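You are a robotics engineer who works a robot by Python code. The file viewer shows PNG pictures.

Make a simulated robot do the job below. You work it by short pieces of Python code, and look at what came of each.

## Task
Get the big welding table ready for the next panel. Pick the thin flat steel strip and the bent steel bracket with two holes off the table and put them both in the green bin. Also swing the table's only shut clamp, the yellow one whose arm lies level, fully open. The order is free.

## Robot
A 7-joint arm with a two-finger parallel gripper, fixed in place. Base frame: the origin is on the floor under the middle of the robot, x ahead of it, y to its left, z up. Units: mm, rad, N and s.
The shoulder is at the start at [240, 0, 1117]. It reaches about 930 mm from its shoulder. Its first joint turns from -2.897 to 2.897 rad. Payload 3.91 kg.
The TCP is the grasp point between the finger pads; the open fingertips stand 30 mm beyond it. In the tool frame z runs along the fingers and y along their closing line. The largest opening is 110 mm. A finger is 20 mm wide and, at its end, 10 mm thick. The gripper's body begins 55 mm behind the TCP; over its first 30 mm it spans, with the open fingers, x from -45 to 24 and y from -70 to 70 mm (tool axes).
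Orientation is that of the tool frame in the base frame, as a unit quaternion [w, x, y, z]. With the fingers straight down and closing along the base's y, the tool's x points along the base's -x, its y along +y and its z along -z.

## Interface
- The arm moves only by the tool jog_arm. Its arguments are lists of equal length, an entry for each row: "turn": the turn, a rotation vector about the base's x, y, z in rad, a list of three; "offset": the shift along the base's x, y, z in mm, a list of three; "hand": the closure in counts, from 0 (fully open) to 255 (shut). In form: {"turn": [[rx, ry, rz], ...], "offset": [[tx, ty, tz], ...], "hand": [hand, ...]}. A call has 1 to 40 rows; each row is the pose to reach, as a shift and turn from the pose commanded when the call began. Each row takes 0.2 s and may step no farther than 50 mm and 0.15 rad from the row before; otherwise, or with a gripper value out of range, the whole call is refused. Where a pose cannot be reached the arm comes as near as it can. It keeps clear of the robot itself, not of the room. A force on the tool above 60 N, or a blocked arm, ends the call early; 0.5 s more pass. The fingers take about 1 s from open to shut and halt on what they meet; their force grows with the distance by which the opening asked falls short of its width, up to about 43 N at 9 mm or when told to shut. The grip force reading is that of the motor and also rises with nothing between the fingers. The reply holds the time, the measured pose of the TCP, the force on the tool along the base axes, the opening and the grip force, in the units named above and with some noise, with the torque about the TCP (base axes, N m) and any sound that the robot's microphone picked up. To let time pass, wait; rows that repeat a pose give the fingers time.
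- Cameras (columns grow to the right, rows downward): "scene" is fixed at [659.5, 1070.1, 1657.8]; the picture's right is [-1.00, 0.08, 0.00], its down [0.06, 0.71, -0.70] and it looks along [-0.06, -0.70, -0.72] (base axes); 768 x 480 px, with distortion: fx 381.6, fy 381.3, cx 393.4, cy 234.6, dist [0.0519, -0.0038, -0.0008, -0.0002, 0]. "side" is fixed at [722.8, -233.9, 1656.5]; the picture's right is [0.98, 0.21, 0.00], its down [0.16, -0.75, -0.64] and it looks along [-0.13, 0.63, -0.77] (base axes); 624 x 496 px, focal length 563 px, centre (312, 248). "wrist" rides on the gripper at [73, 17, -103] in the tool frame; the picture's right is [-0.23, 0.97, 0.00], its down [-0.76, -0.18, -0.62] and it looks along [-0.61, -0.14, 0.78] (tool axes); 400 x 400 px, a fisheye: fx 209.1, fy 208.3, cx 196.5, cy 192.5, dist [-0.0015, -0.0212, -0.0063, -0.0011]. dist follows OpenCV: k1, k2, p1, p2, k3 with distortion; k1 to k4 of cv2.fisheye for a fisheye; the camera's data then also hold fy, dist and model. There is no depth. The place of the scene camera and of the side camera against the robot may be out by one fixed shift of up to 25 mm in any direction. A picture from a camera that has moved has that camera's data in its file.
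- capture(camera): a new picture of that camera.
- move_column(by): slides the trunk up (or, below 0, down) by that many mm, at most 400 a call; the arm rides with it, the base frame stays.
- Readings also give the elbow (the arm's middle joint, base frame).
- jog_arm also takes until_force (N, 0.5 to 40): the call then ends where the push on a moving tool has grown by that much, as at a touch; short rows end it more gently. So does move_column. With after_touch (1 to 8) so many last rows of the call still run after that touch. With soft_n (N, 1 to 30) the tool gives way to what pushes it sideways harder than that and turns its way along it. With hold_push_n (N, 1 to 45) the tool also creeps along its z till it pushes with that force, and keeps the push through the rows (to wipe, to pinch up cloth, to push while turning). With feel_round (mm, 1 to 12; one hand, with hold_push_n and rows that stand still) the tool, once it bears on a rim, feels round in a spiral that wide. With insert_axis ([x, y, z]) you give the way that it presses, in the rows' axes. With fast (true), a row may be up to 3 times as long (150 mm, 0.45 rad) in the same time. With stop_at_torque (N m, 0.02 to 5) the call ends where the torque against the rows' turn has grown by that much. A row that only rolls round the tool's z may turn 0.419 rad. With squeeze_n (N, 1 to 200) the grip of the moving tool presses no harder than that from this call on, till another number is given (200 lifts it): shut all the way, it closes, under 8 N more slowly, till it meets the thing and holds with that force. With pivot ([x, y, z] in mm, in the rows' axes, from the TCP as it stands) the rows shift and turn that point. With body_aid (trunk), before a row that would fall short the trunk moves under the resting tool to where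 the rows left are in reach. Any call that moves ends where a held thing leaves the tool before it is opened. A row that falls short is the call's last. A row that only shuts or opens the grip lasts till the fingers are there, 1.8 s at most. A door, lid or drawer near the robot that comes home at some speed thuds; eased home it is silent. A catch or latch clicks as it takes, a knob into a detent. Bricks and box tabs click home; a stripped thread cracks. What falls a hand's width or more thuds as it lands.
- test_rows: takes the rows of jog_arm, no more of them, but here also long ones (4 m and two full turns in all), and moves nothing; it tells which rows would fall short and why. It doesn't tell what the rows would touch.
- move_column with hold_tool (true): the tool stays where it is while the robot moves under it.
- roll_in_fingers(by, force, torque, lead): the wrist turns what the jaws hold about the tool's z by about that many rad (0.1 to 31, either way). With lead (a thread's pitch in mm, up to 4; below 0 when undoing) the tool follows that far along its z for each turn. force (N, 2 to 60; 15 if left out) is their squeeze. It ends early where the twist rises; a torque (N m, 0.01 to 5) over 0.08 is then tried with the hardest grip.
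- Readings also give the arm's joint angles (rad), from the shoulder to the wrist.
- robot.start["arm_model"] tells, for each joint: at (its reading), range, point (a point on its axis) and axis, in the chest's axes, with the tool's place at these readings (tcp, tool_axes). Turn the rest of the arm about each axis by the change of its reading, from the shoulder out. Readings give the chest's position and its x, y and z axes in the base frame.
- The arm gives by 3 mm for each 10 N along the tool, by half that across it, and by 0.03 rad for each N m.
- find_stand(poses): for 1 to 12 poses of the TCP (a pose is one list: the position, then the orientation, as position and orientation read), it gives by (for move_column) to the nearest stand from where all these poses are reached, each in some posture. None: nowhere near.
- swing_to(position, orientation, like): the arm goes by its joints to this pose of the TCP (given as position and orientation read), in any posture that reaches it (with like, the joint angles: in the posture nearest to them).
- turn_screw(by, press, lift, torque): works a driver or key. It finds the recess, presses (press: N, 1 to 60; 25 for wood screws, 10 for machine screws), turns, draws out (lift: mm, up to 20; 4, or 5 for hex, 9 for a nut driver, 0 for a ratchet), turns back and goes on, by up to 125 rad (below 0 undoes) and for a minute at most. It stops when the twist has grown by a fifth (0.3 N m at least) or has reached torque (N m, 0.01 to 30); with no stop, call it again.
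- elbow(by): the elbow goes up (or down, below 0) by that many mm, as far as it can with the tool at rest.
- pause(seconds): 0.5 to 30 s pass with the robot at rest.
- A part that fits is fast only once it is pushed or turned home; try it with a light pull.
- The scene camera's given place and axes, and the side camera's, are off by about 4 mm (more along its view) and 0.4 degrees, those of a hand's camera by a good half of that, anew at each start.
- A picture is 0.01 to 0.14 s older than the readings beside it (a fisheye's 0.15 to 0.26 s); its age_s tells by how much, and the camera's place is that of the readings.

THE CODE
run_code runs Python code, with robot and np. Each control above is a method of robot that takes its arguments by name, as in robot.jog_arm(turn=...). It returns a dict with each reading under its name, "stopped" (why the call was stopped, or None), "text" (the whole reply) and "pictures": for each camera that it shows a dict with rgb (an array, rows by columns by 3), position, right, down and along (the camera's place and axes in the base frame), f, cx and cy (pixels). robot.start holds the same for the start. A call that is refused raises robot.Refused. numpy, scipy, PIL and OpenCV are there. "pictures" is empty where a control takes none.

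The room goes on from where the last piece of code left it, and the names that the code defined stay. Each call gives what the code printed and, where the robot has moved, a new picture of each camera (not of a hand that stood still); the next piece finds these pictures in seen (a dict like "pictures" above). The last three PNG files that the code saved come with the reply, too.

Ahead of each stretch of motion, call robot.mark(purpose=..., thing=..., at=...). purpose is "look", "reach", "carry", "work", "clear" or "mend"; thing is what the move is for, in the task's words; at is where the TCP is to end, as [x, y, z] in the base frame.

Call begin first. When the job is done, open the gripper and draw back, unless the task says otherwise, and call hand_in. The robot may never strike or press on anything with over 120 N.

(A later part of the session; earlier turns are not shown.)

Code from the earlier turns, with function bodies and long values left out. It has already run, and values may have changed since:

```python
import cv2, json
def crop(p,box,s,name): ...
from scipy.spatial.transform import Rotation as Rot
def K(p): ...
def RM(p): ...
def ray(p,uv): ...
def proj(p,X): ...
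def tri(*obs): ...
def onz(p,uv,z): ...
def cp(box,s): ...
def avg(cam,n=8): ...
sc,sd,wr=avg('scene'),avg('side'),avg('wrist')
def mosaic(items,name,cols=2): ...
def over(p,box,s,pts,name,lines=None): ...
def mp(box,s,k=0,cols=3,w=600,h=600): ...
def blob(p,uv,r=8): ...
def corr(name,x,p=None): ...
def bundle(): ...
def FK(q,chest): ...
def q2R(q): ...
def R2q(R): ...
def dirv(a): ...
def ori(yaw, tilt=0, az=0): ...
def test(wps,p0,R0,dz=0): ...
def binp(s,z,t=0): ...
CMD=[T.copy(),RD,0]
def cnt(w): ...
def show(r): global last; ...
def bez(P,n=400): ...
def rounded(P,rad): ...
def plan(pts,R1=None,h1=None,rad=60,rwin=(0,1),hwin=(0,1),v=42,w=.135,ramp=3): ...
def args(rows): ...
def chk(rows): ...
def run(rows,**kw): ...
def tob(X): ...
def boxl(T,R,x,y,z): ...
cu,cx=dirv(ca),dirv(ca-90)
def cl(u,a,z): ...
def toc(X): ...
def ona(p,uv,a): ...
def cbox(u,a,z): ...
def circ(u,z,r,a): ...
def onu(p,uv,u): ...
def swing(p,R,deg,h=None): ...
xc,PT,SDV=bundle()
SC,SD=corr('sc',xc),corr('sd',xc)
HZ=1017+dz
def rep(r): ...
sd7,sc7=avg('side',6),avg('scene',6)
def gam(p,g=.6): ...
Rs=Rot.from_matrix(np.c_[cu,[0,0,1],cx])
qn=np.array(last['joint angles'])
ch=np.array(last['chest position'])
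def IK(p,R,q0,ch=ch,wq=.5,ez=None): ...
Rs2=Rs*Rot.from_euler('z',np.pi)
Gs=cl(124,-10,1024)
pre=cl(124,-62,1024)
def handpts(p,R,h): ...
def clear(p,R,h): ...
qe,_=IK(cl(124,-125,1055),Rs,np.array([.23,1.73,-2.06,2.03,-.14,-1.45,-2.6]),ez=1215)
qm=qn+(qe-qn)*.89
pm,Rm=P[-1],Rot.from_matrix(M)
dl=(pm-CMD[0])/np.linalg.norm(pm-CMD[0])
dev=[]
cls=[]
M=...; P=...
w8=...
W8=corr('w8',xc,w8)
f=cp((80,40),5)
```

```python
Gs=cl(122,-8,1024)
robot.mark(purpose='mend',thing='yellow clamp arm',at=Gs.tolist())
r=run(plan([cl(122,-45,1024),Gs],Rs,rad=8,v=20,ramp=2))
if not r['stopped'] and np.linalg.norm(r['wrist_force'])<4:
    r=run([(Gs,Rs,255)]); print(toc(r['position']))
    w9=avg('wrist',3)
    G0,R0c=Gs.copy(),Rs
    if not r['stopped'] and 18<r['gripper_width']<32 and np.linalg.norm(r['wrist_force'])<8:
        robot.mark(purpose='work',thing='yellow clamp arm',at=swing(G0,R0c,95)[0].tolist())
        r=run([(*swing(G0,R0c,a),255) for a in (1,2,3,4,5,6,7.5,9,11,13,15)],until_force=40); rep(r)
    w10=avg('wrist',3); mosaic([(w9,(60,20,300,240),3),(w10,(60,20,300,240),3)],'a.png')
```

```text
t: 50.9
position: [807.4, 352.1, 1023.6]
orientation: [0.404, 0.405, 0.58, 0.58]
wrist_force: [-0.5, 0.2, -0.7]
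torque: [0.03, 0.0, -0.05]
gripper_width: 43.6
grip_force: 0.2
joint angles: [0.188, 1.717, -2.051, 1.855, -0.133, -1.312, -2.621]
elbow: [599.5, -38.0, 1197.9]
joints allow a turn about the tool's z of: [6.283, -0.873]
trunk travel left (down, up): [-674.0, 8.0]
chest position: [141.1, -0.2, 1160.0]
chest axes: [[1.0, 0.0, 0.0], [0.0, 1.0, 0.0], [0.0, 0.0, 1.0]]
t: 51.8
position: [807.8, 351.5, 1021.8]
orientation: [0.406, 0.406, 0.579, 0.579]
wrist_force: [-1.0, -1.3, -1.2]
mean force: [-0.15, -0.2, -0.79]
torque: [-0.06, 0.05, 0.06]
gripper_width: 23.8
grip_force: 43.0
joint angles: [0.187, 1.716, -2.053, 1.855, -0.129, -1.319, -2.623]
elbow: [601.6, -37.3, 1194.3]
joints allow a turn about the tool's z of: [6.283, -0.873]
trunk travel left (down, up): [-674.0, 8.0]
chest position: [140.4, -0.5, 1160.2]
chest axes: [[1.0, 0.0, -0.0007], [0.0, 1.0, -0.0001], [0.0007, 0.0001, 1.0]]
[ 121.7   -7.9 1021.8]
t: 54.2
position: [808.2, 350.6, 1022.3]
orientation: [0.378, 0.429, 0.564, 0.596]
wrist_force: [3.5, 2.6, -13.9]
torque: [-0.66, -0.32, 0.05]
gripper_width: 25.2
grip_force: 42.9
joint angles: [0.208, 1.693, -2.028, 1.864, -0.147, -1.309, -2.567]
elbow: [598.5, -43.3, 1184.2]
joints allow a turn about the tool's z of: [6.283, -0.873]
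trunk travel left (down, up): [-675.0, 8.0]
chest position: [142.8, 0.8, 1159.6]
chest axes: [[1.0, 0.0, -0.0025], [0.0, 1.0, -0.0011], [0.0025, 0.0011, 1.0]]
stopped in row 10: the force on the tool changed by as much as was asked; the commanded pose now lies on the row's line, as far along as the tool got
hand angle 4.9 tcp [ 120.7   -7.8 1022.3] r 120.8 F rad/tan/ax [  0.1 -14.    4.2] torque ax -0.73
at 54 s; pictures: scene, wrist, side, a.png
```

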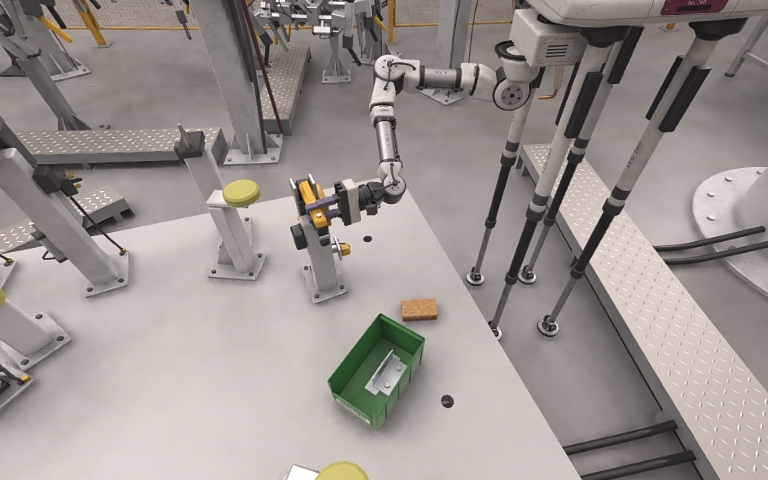

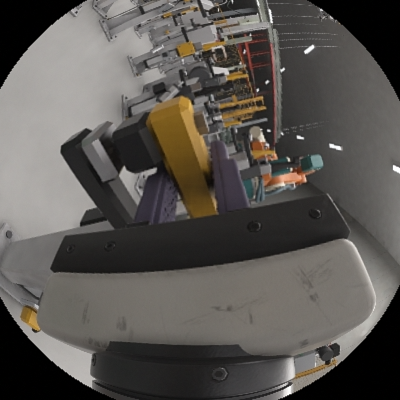

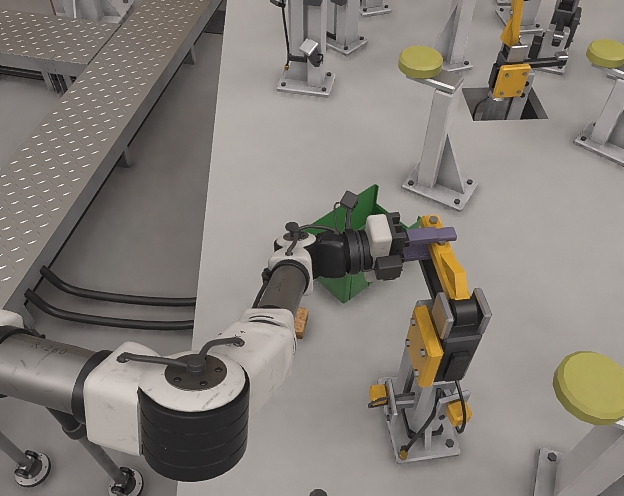

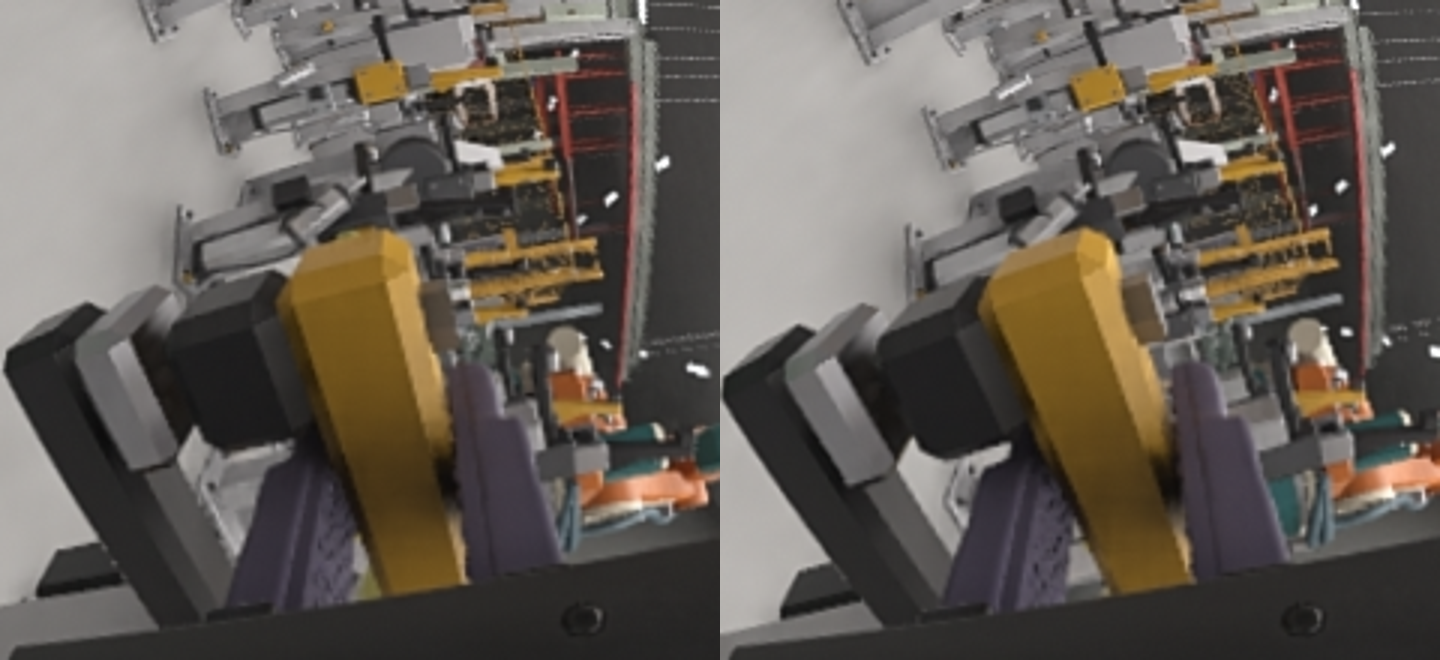

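```python
def armang(p=None,lo=-2,hi=14):
    # register the gusset of the arm in the side picture against the start picture
    p=p or avg('side',5)
    pts=[cl(u,a,1058+(u-36)*((1031-1058)/(85-36) if u>36 else (1058-1030)/(36-10))) for u in np.linspace(20,60,21) for a in np.linspace(-13,12,26)]
    def samp(im,X):
        uv=proj(SD,X).astype(np.float32); v=cv2.remap(im.astype(np.float32),uv[None,:,0],uv[None,:,1],cv2.INTER_CUBIC)[0]; return v/v.mean()
    ref=samp(sd['rgb'],pts); h=cl(0,0,HZ); A_=np.arange(lo,hi,.1)
    e=[np.mean((samp(p['rgb'],h+Rot.from_rotvec(cx*np.radians(a)).apply(np.array(pts)-h))-ref)**2) for a in A_]
    return round(float(A_[np.argmin(e)]),2),float(min(e))
print(armang(sd7),armang())
def rel(d,n=1,hold=2,turn=0,**kw):
    d=np.array(d,float); k=list(np.arange(1,n+1)/n)+[1]*hold
    r=robot.jog_arm(turn=[(cx*np.radians(turn)*x).tolist() for x in k],offset=[(d*x).tolist() for x in k],hand=[255]*len(k),**kw); show(r); rep(r); return r
r=rel([0,0,5]); print(armang())
w11=avg('wrist',3); mosaic([(w10,(40,60,260,240),3),(w11,(40,60,260,240),3)],'a.png')
```

```text
(0.0, 0.0011440481757745147) (0.2, 0.0008823456591926515)
t: 54.9
position: [808.2, 350.6, 1022.4]
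orientation: [0.379, 0.429, 0.564, 0.595]
wrist_force: [1.5, 3.0, -23.4]
mean force: [2.37, 3.17, -22.6]
torque: [-0.53, -0.51, -0.07]
gripper_width: 25.2
grip_force: 42.9
joint angles: [0.209, 1.696, -2.028, 1.866, -0.145, -1.309, -2.566]
elbow: [599.3, -46.0, 1189.1]
joints allow a turn about the tool's z of: [6.283, -0.873]
trunk travel left (down, up): [-675.0, 8.0]
chest position: [141.9, 0.4, 1159.7]
chest axes: [[1.0, 0.0, -0.0027], [0.0, 1.0, -0.0015], [0.0027, 0.0015, 1.0]]
hand angle 4.8 tcp [ 120.7   -7.8 1022.4] r 120.9 F rad/tan/ax [  0.3 -22.7   3.3] torque ax -0.67
(0.2, 0.0010211323387920856)
at 55 s; pictures: scene, wrist, side, a.png
```

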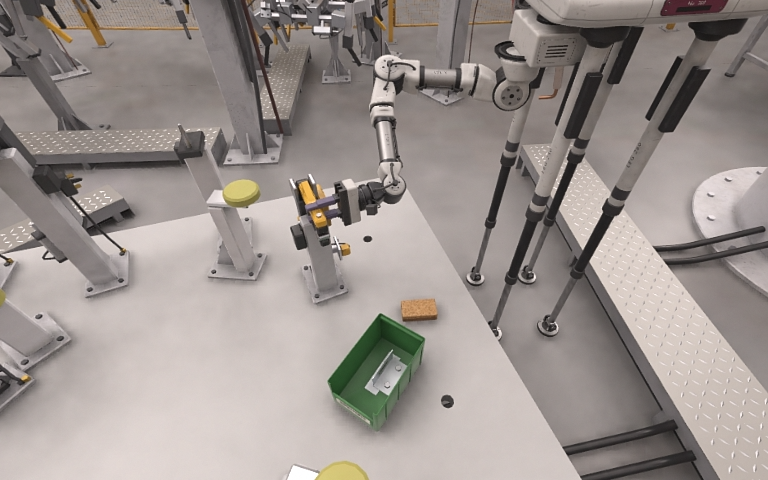

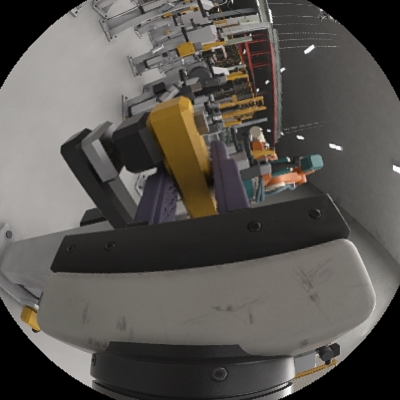

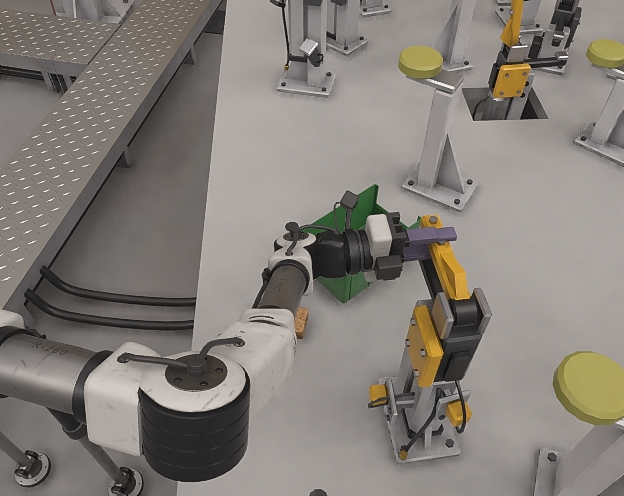

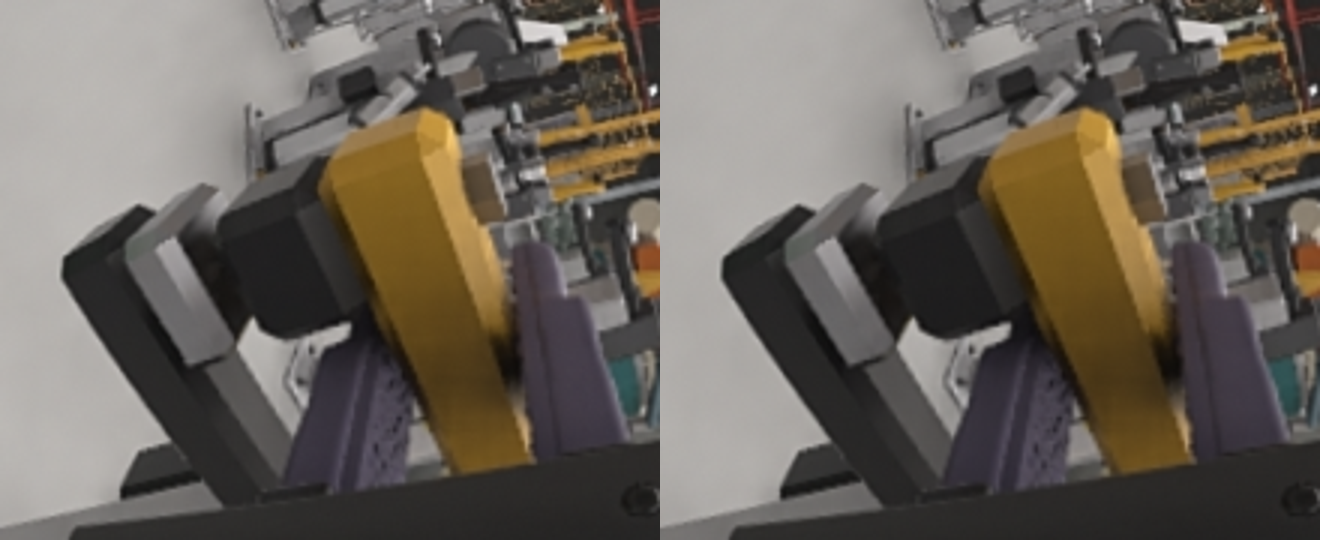

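```python
r=rel([0,0,14],n=4); print(armang())
w12=avg('wrist',3); mosaic([(w11,(40,60,260,240),3),(w12,(40,60,260,240),3)],'a.png')
```

```text
t: 56.2
position: [808.0, 351.4, 1022.5]
orientation: [0.38, 0.43, 0.567, 0.591]
wrist_force: [1.4, 4.8, -49.5]
mean force: [1.97, 4.1, -49.02]
torque: [-0.49, -0.91, -0.18]
gripper_width: 25.1
grip_force: 42.8
joint angles: [0.211, 1.707, -2.023, 1.876, -0.129, -1.311, -2.576]
elbow: [594.3, -43.4, 1193.7]
joints allow a turn about the tool's z of: [6.283, -0.873]
trunk travel left (down, up): [-675.0, 8.0]
chest position: [144.4, 2.5, 1159.9]
chest axes: [[1.0, 0.0, -0.0051], [0.0, 1.0, -0.0026], [0.0051, 0.0026, 1.0]]
hand angle 4.4 tcp [ 121.5   -7.8 1022.5] r 121.7 F rad/tan/ax [ -0.6 -49.1   3.2] torque ax -0.77
(0.5, 0.0013491410063579679)
at 56 s; pictures: scene, wrist, side, a.png
```

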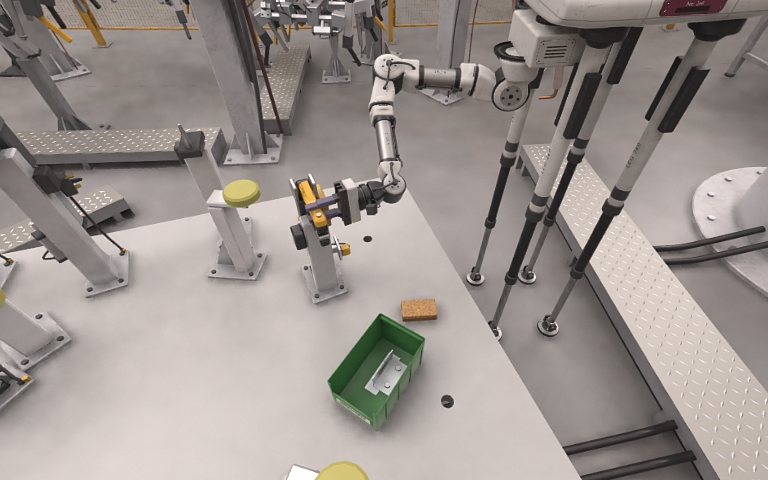

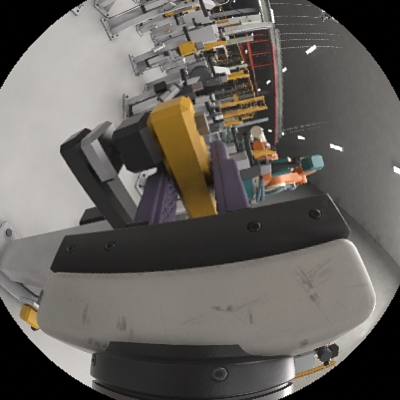

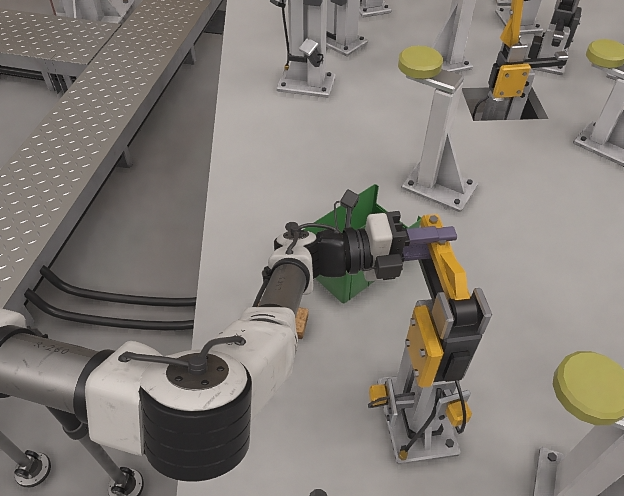

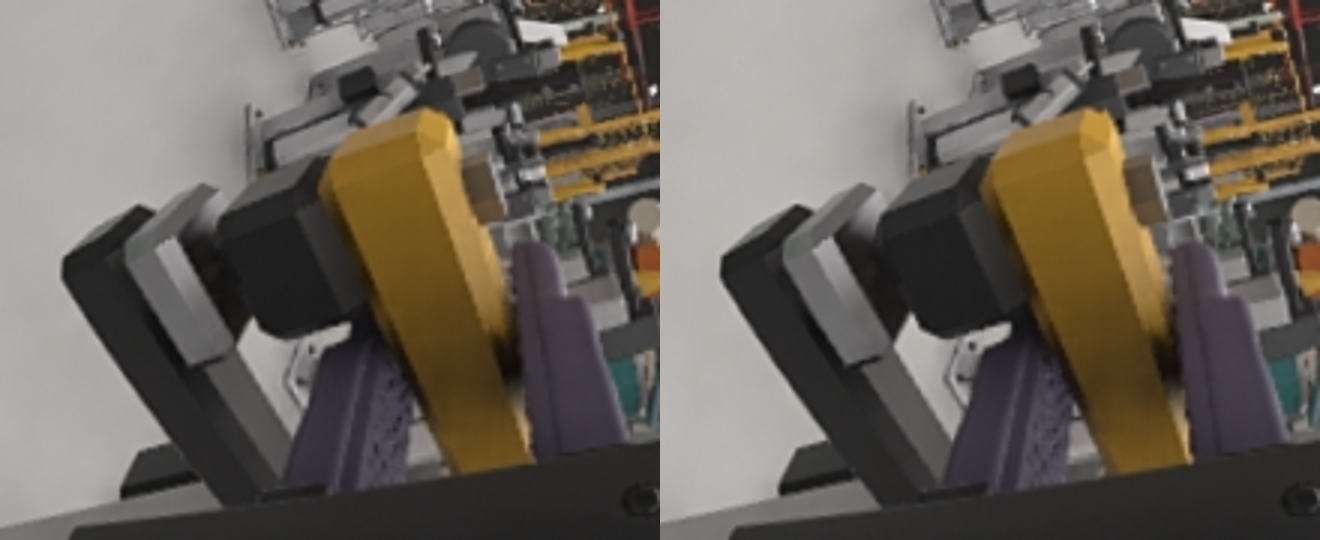

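```python
r=rel(np.array([0,0,4])-cu*.5,n=2,hold=3,turn=2); print(armang(hi=25))
w13=avg('wrist',3); mosaic([(w12,(40,60,260,240),3),(w13,(40,60,260,240),3)],'a.png')
```

```text
t: 57.3
position: [809.2, 347.6, 1048.5]
orientation: [0.357, 0.451, 0.545, 0.61]
wrist_force: [3.2, -0.4, -12.0]
mean force: [2.72, -0.19, -16.7]
torque: [0.45, 0.19, -0.02]
gripper_width: 25.1
grip_force: 42.7
joint angles: [0.236, 1.712, -1.97, 1.887, -0.113, -1.295, -2.539]
elbow: [597.9, -53.4, 1197.8]
joints allow a turn about the tool's z of: [6.283, -1.047]
trunk travel left (down, up): [-675.0, 8.0]
chest position: [141.8, 0.1, 1161.6]
chest axes: [[1.0, 0.0, -0.0012], [0.0, 1.0, -0.0003], [0.0012, 0.0003, 1.0]]
hand angle 9.3 tcp [ 117.5   -7.9 1048.5] r 121.9 F rad/tan/ax [ -3.8 -16.3   2.5] torque ax 0.49
(12.6, 0.004759729839861393)
at 57 s; pictures: scene, wrist, side, a.png
```

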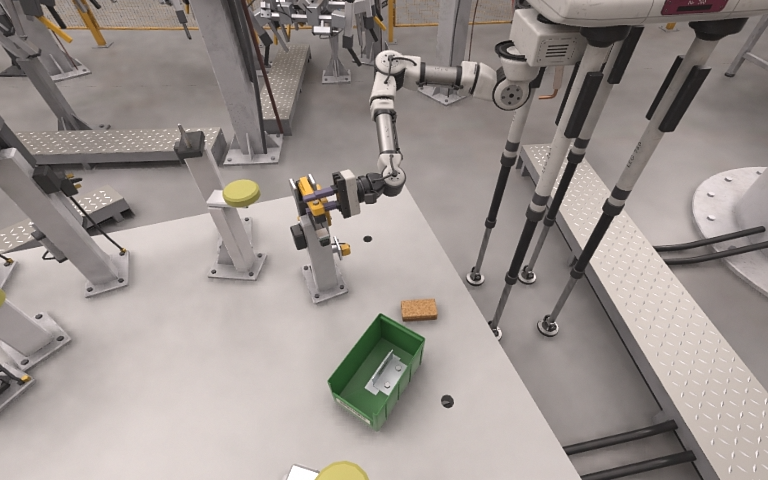

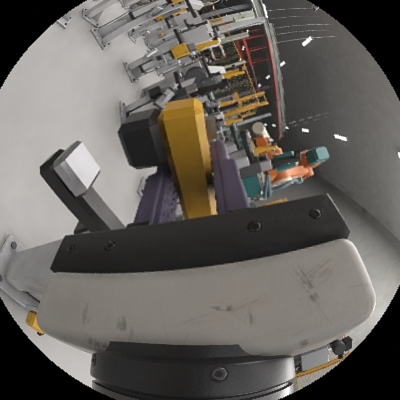

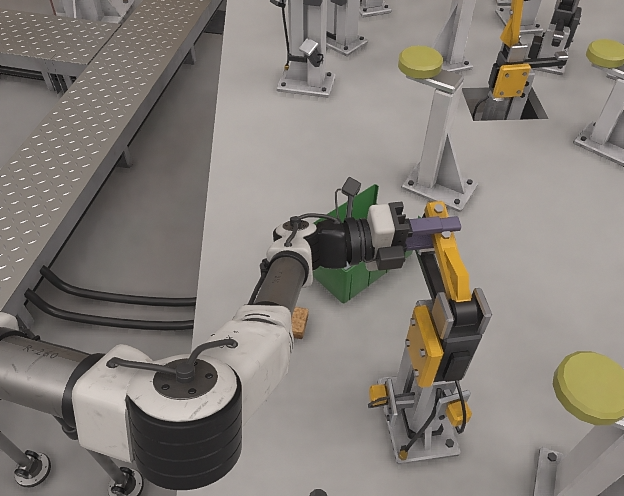

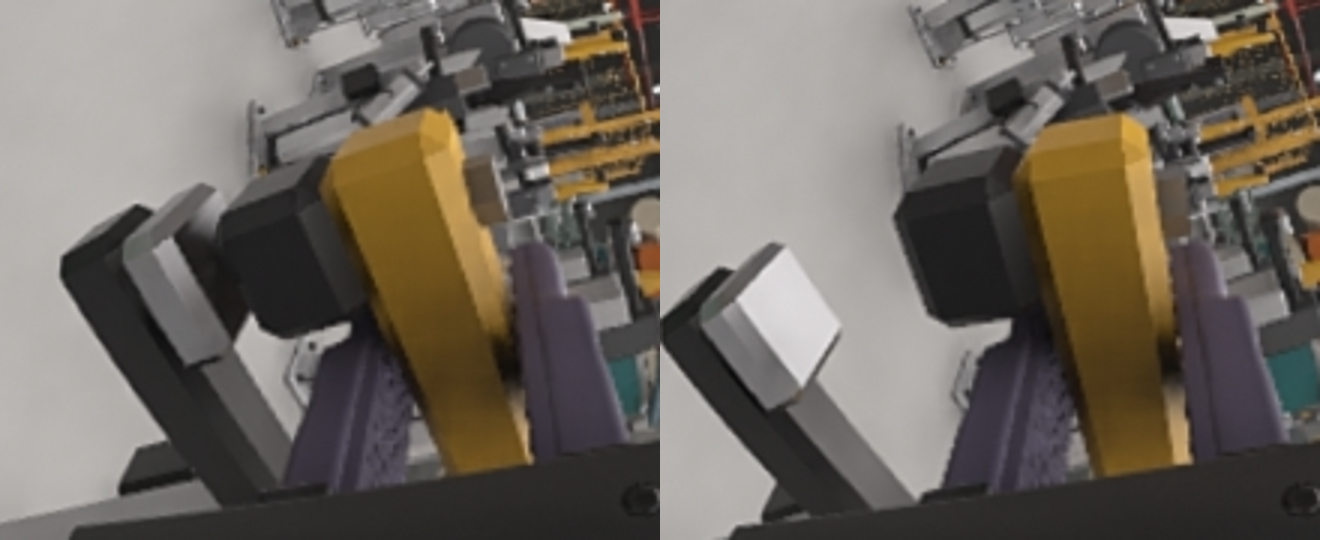

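```python
CMD[:]=[cl(119.3,-8.5,1055),swing(Gs,Rs,8.4)[1],255]
Gm=cl(121.7,-8.3,1021.8)
def arc(a,lead=2.2): return (swing(Gm,Rs,a+lead)[0],swing(Gm,Rs,a)[1],255)
robot.mark(purpose='work',thing='yellow clamp arm',at=arc(95,0)[0].tolist())
r=run([arc(a) for a in (16,22,29,36,43,50,57,63,68)]); rep(r)
w14=avg('wrist',3); mosaic([(w9,(40,60,260,240),3),(w14,(40,60,260,240),3)],'a.png')
```

```text
t: 59.5
position: [836.2, 275.0, 1131.0]
orientation: [0.009, 0.658, 0.25, 0.71]
wrist_force: [2.7, 11.4, -5.6]
torque: [0.42, 0.28, -0.02]
gripper_width: 24.2
grip_force: 42.9
joint angles: [0.532, 1.464, -1.58, 1.988, -0.093, -1.101, -1.981]
elbow: [566.1, -150.0, 1123.3]
joints allow a turn about the tool's z of: [6.283, -1.745]
trunk travel left (down, up): [-675.0, 8.0]
chest position: [139.8, 0.5, 1160.5]
chest axes: [[1.0, 0.0, -0.0009], [0.0, 1.0, -0.0013], [0.0009, 0.0013, 1.0]]
hand angle 68.5 tcp [  40.1   -7.2 1131. ] r 121.6 F rad/tan/ax [ -1.6 -11.2   6.4] torque ax 0.49
at 60 s; pictures: scene, wrist, side, a.png
```

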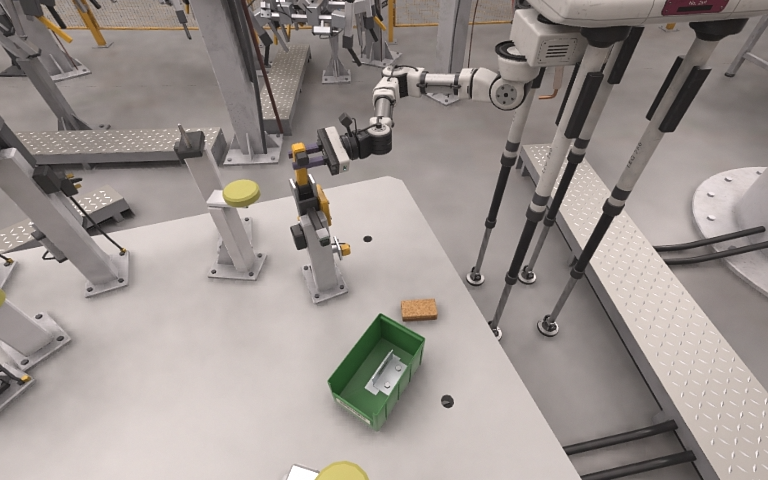

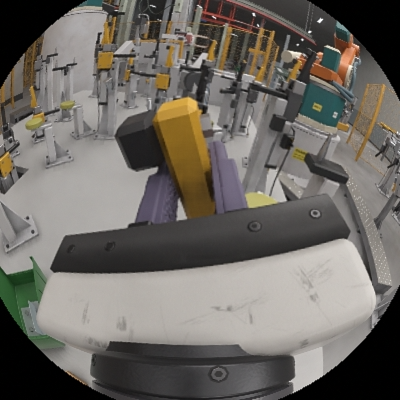

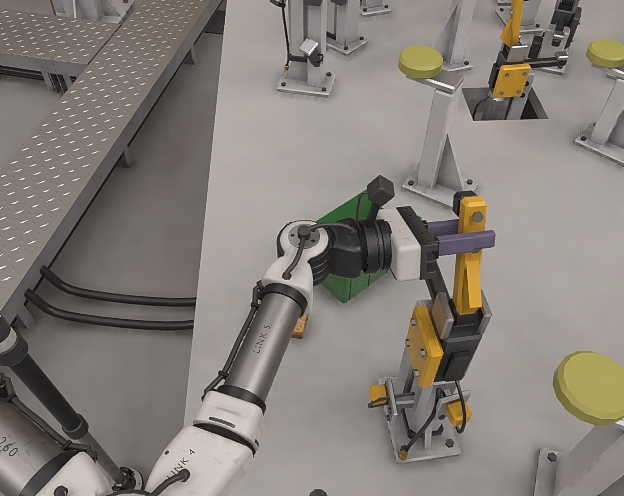

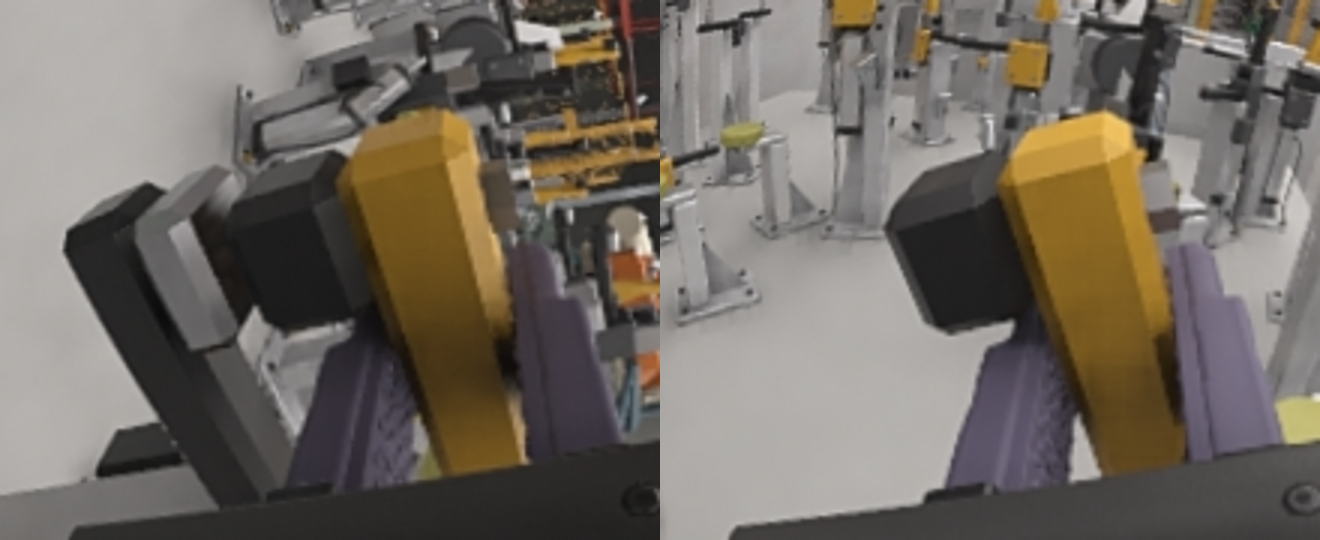

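```python
Gm=cl(121.7,-7.5,1021.8)
r=run([arc(a) for a in np.arange(70.3,138,2.3)],until_force=16); rep(r)
w15=avg('wrist',3); sd15=avg('side',4); sc15=avg('scene',4)
mosaic([(sd15,(420,190,560,380),5),(sc15,(260,110,360,245),7)],'a.png')
```

```text
t: 63.3
position: [859.4, 211.4, 1135.3]
orientation: [-0.184, 0.698, 0.061, 0.689]
wrist_force: [-5.4, 6.4, -11.3]
torque: [-0.05, 0.14, -0.15]
gripper_width: 24.2
grip_force: 43.3
joint angles: [0.667, 1.244, -1.431, 1.997, -0.08, -0.946, -1.7]
elbow: [531.9, -184.4, 1049.8]
joints allow a turn about the tool's z of: [6.283, -2.443]
trunk travel left (down, up): [-675.0, 7.0]
chest position: [139.3, 0.3, 1160.3]
chest axes: [[1.0, 0.0, -0.0003], [0.0, 1.0, -0.0012], [0.0003, 0.0012, 1.0]]
stopped in row 17: the force on the tool changed by as much as was asked; the commanded pose now lies on the row's line, as far along as the tool got
hand angle 100.0 tcp [ -27.6   -7.1 1135.3] r 122.2 F rad/tan/ax [-12.5  -5.8  -2.9] torque ax 0.00
at 63 s; pictures: scene, wrist, side, a.png
```

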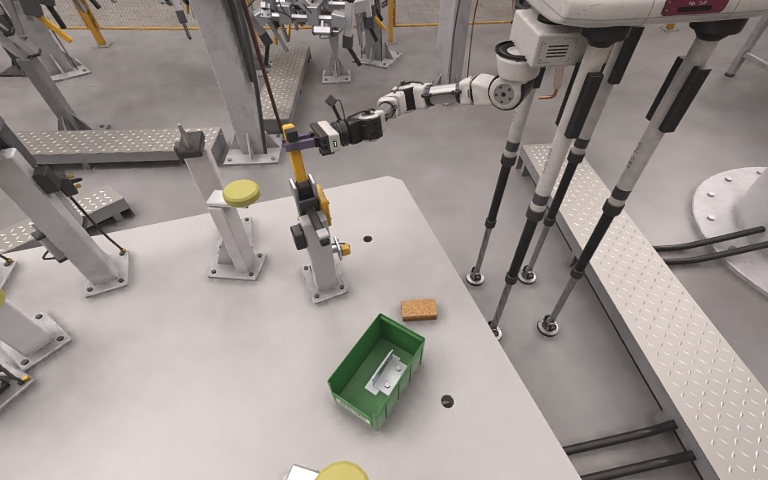

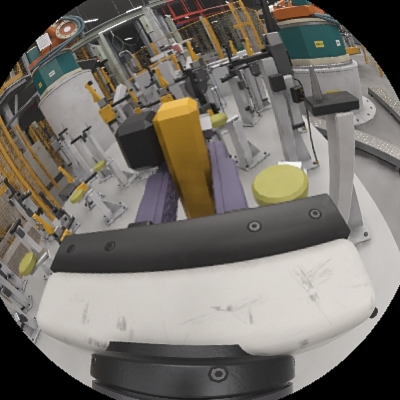

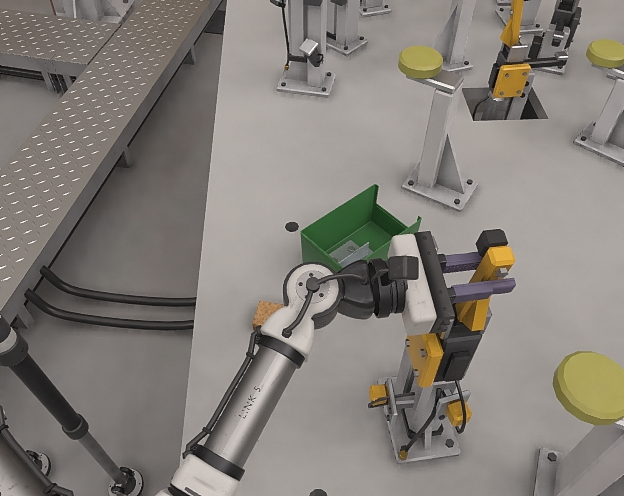

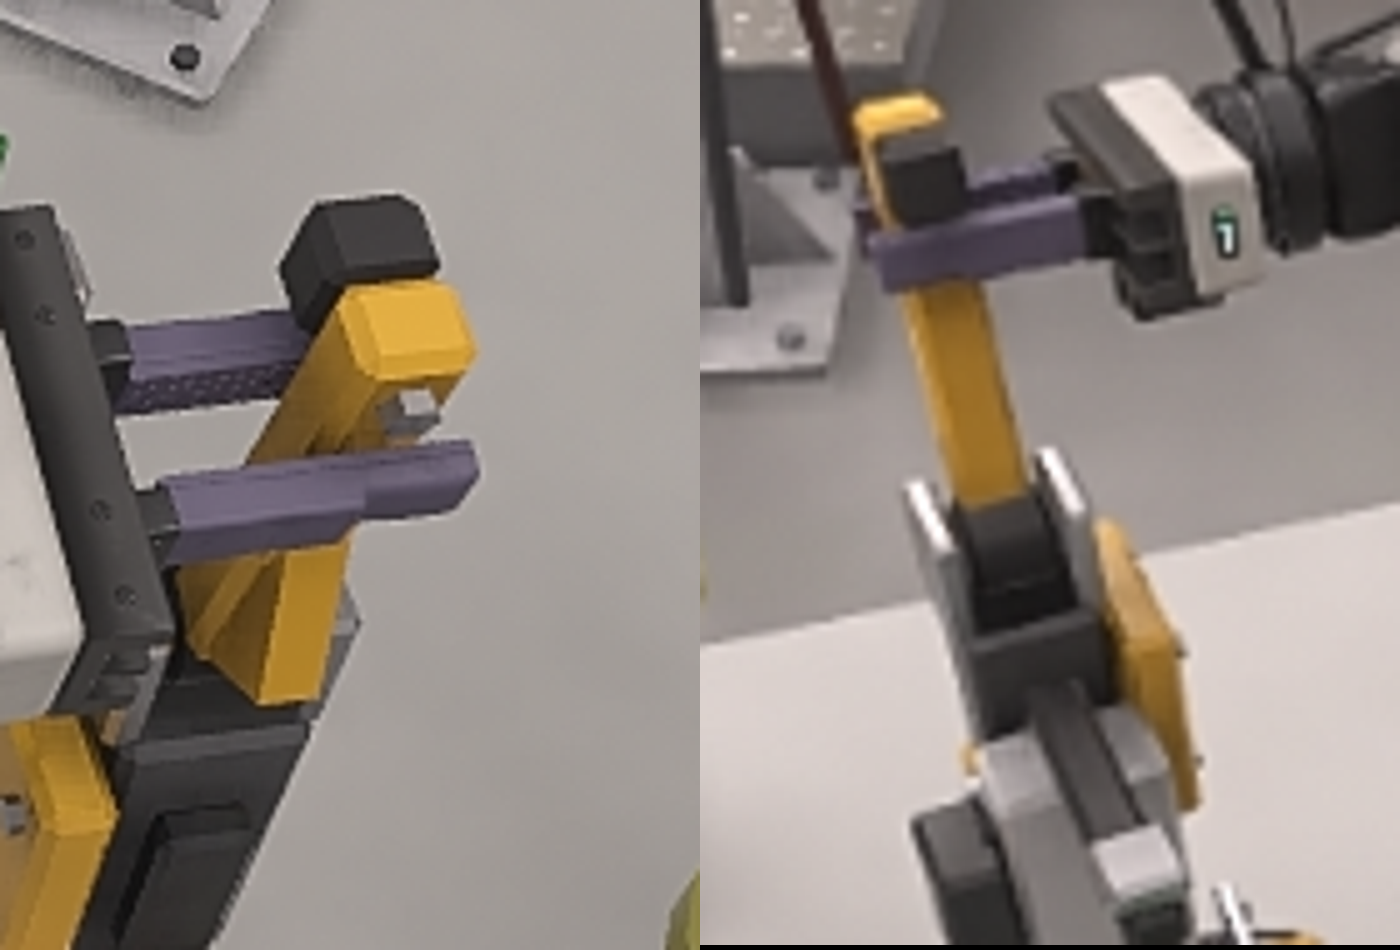

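```python
a=np.radians(103); rad=cu*np.cos(a)+np.array([0,0,np.sin(a)]); tan=np.cross(cx,rad)
c0=toc(last['position'])
robot.mark(purpose='work',thing='yellow clamp arm',at=list(last['position']))
r=rel(tan*8-rad*3,n=2,hold=2,turn=1)
c=toc(r['position']); print('angle before/after',np.degrees(np.arctan2(c0[2]-HZ,c0[0]))-2.7,np.degrees(np.arctan2(c[2]-HZ,c[0]))-2.7)
sd16=avg('side',4); mosaic([(sd15,(440,210,540,360),6),(sd16,(440,210,540,360),6)],'a.png')
```

```text
t: 64.2
position: [859.5, 211.3, 1135.3]
orientation: [-0.185, 0.698, 0.061, 0.689]
wrist_force: [-3.5, 19.4, 0.9]
mean force: [-4.57, 18.49, 0.77]
torque: [-0.44, -0.02, -0.28]
gripper_width: 24.2
grip_force: 42.6
joint angles: [0.668, 1.241, -1.431, 1.995, -0.084, -0.941, -1.698]
elbow: [533.2, -185.4, 1050.6]
joints allow a turn about the tool's z of: [6.283, -2.443]
trunk travel left (down, up): [-675.0, 7.0]
chest position: [140.3, 1.9, 1160.1]
chest axes: [[1.0, 0.0001, 0.0005], [-0.0001, 1.0, -0.0018], [-0.0005, 0.0018, 1.0]]
hand angle 100.0 tcp [ -27.8   -7.  1135.3] r 122.3 F rad/tan/ax [ -2.5 -18.8   2. ] torque ax -0.42
angle before/after 100.35966355966139 100.41811682238341
at 64 s; pictures: scene, wrist, side, a.png
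```

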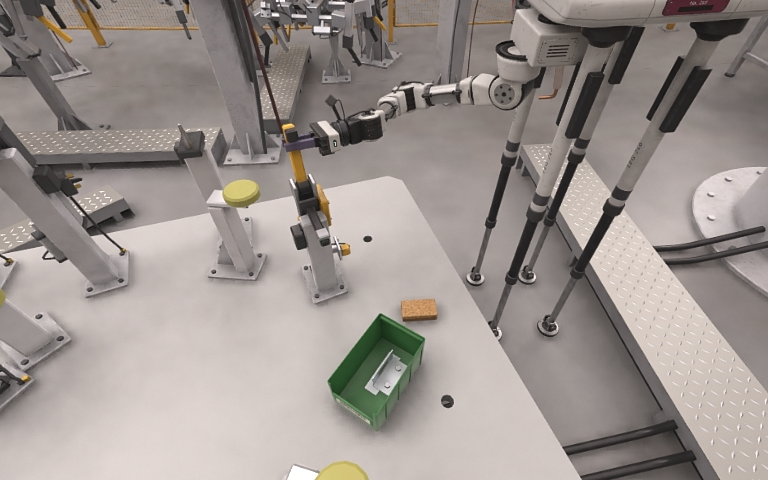

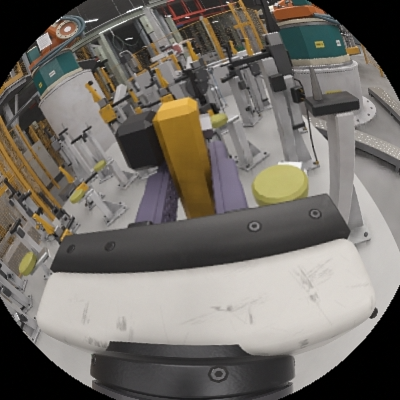

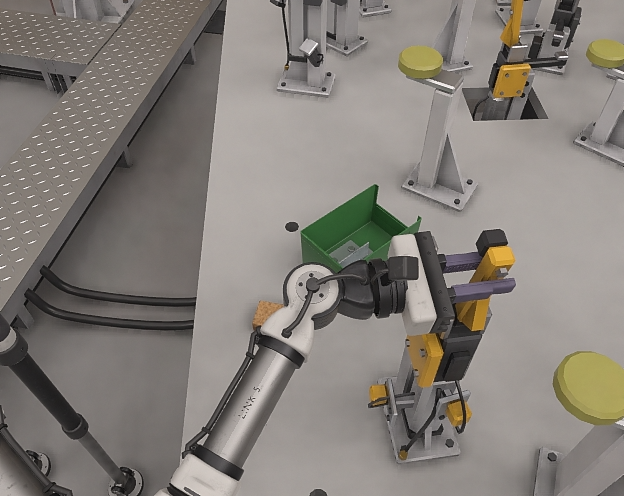

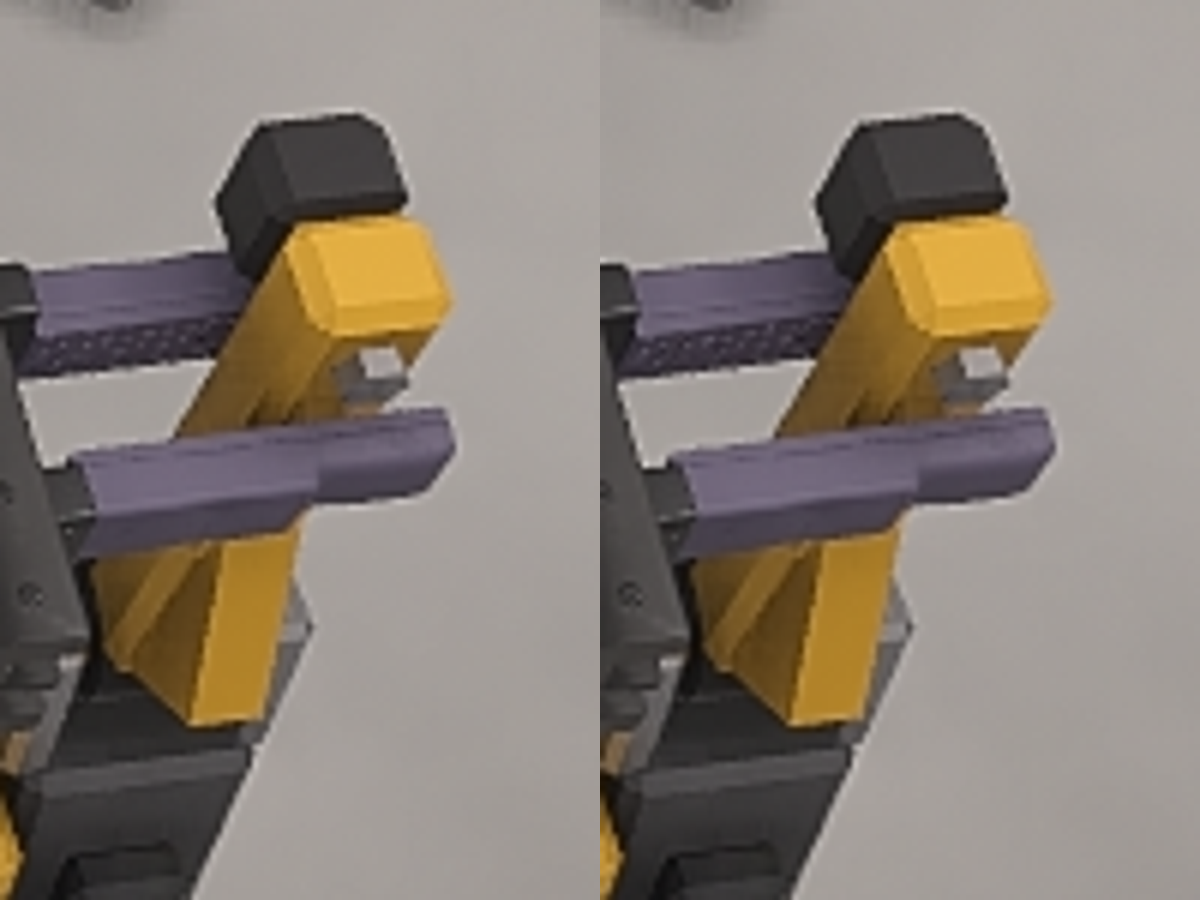

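```python
pm=np.array(last['position']); Rm=q2R(last['orientation'])
CMD[:]=[pm+tan*9+rad*.8,Rm,255]
end=pm-cx*120
robot.mark(purpose='clear',thing='yellow clamp arm',at=end.tolist())
r=run([(pm+tan*2,Rm,255),(pm+tan*2,Rm,cnt(54))]); print(toc(r['position']))
rows=plan([end],Rm,0,v=35,ramp=2.5)
if r['gripper_width']>48 and np.linalg.norm(r['wrist_force'])<4 and chk(rows):
    r=run(rows)
sdF,scF=avg('side',5),avg('scene',5)
mosaic([(sd16,(440,210,540,360),6),(sdF,(440,210,540,360),6)],'a.png')
mosaic([(sc,(270,110,510,440),3),(scF,(270,110,510,440),3)],'b.png')
```

```text
t: 65.4
position: [860.2, 209.8, 1130.9]
orientation: [-0.192, 0.698, 0.054, 0.688]
wrist_force: [-0.7, -0.5, -0.5]
torque: [-0.01, 0.0, 0.01]
gripper_width: 54.0
grip_force: 0.0
joint angles: [0.67, 1.225, -1.433, 1.993, -0.096, -0.934, -1.688]
elbow: [530.2, -185.2, 1044.1]
joints allow a turn about the tool's z of: [6.283, -2.443]
trunk travel left (down, up): [-675.0, 7.0]
chest position: [138.6, -0.5, 1159.7]
chest axes: [[1.0, 0.0, 0.0], [0.0, 1.0, -0.0001], [0.0, 0.0001, 1.0]]
[ -29.4   -6.8 1130.9]
6 rows: every row is in reach
t: 67.1
position: [745.0, 171.0, 1132.0]
orientation: [-0.192, 0.699, 0.053, 0.687]
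wrist_force: [-0.8, -0.2, 0.7]
torque: [-0.03, 0.01, 0.0]
gripper_width: 109.7
grip_force: 0.0
joint angles: [0.89, 1.178, -1.518, 2.388, -0.101, -1.119, -1.721]
elbow: [476.7, -236.1, 1023.6]
joints allow a turn about the tool's z of: [5.934, -2.269]
trunk travel left (down, up): [-675.0, 7.0]
chest position: [138.6, -0.6, 1159.7]
chest axes: [[1.0, 0.0, 0.0], [0.0, 1.0, 0.0], [0.0, 0.0, 1.0]]
at 67 s; pictures: scene, wrist, side, a.png, b.png
```

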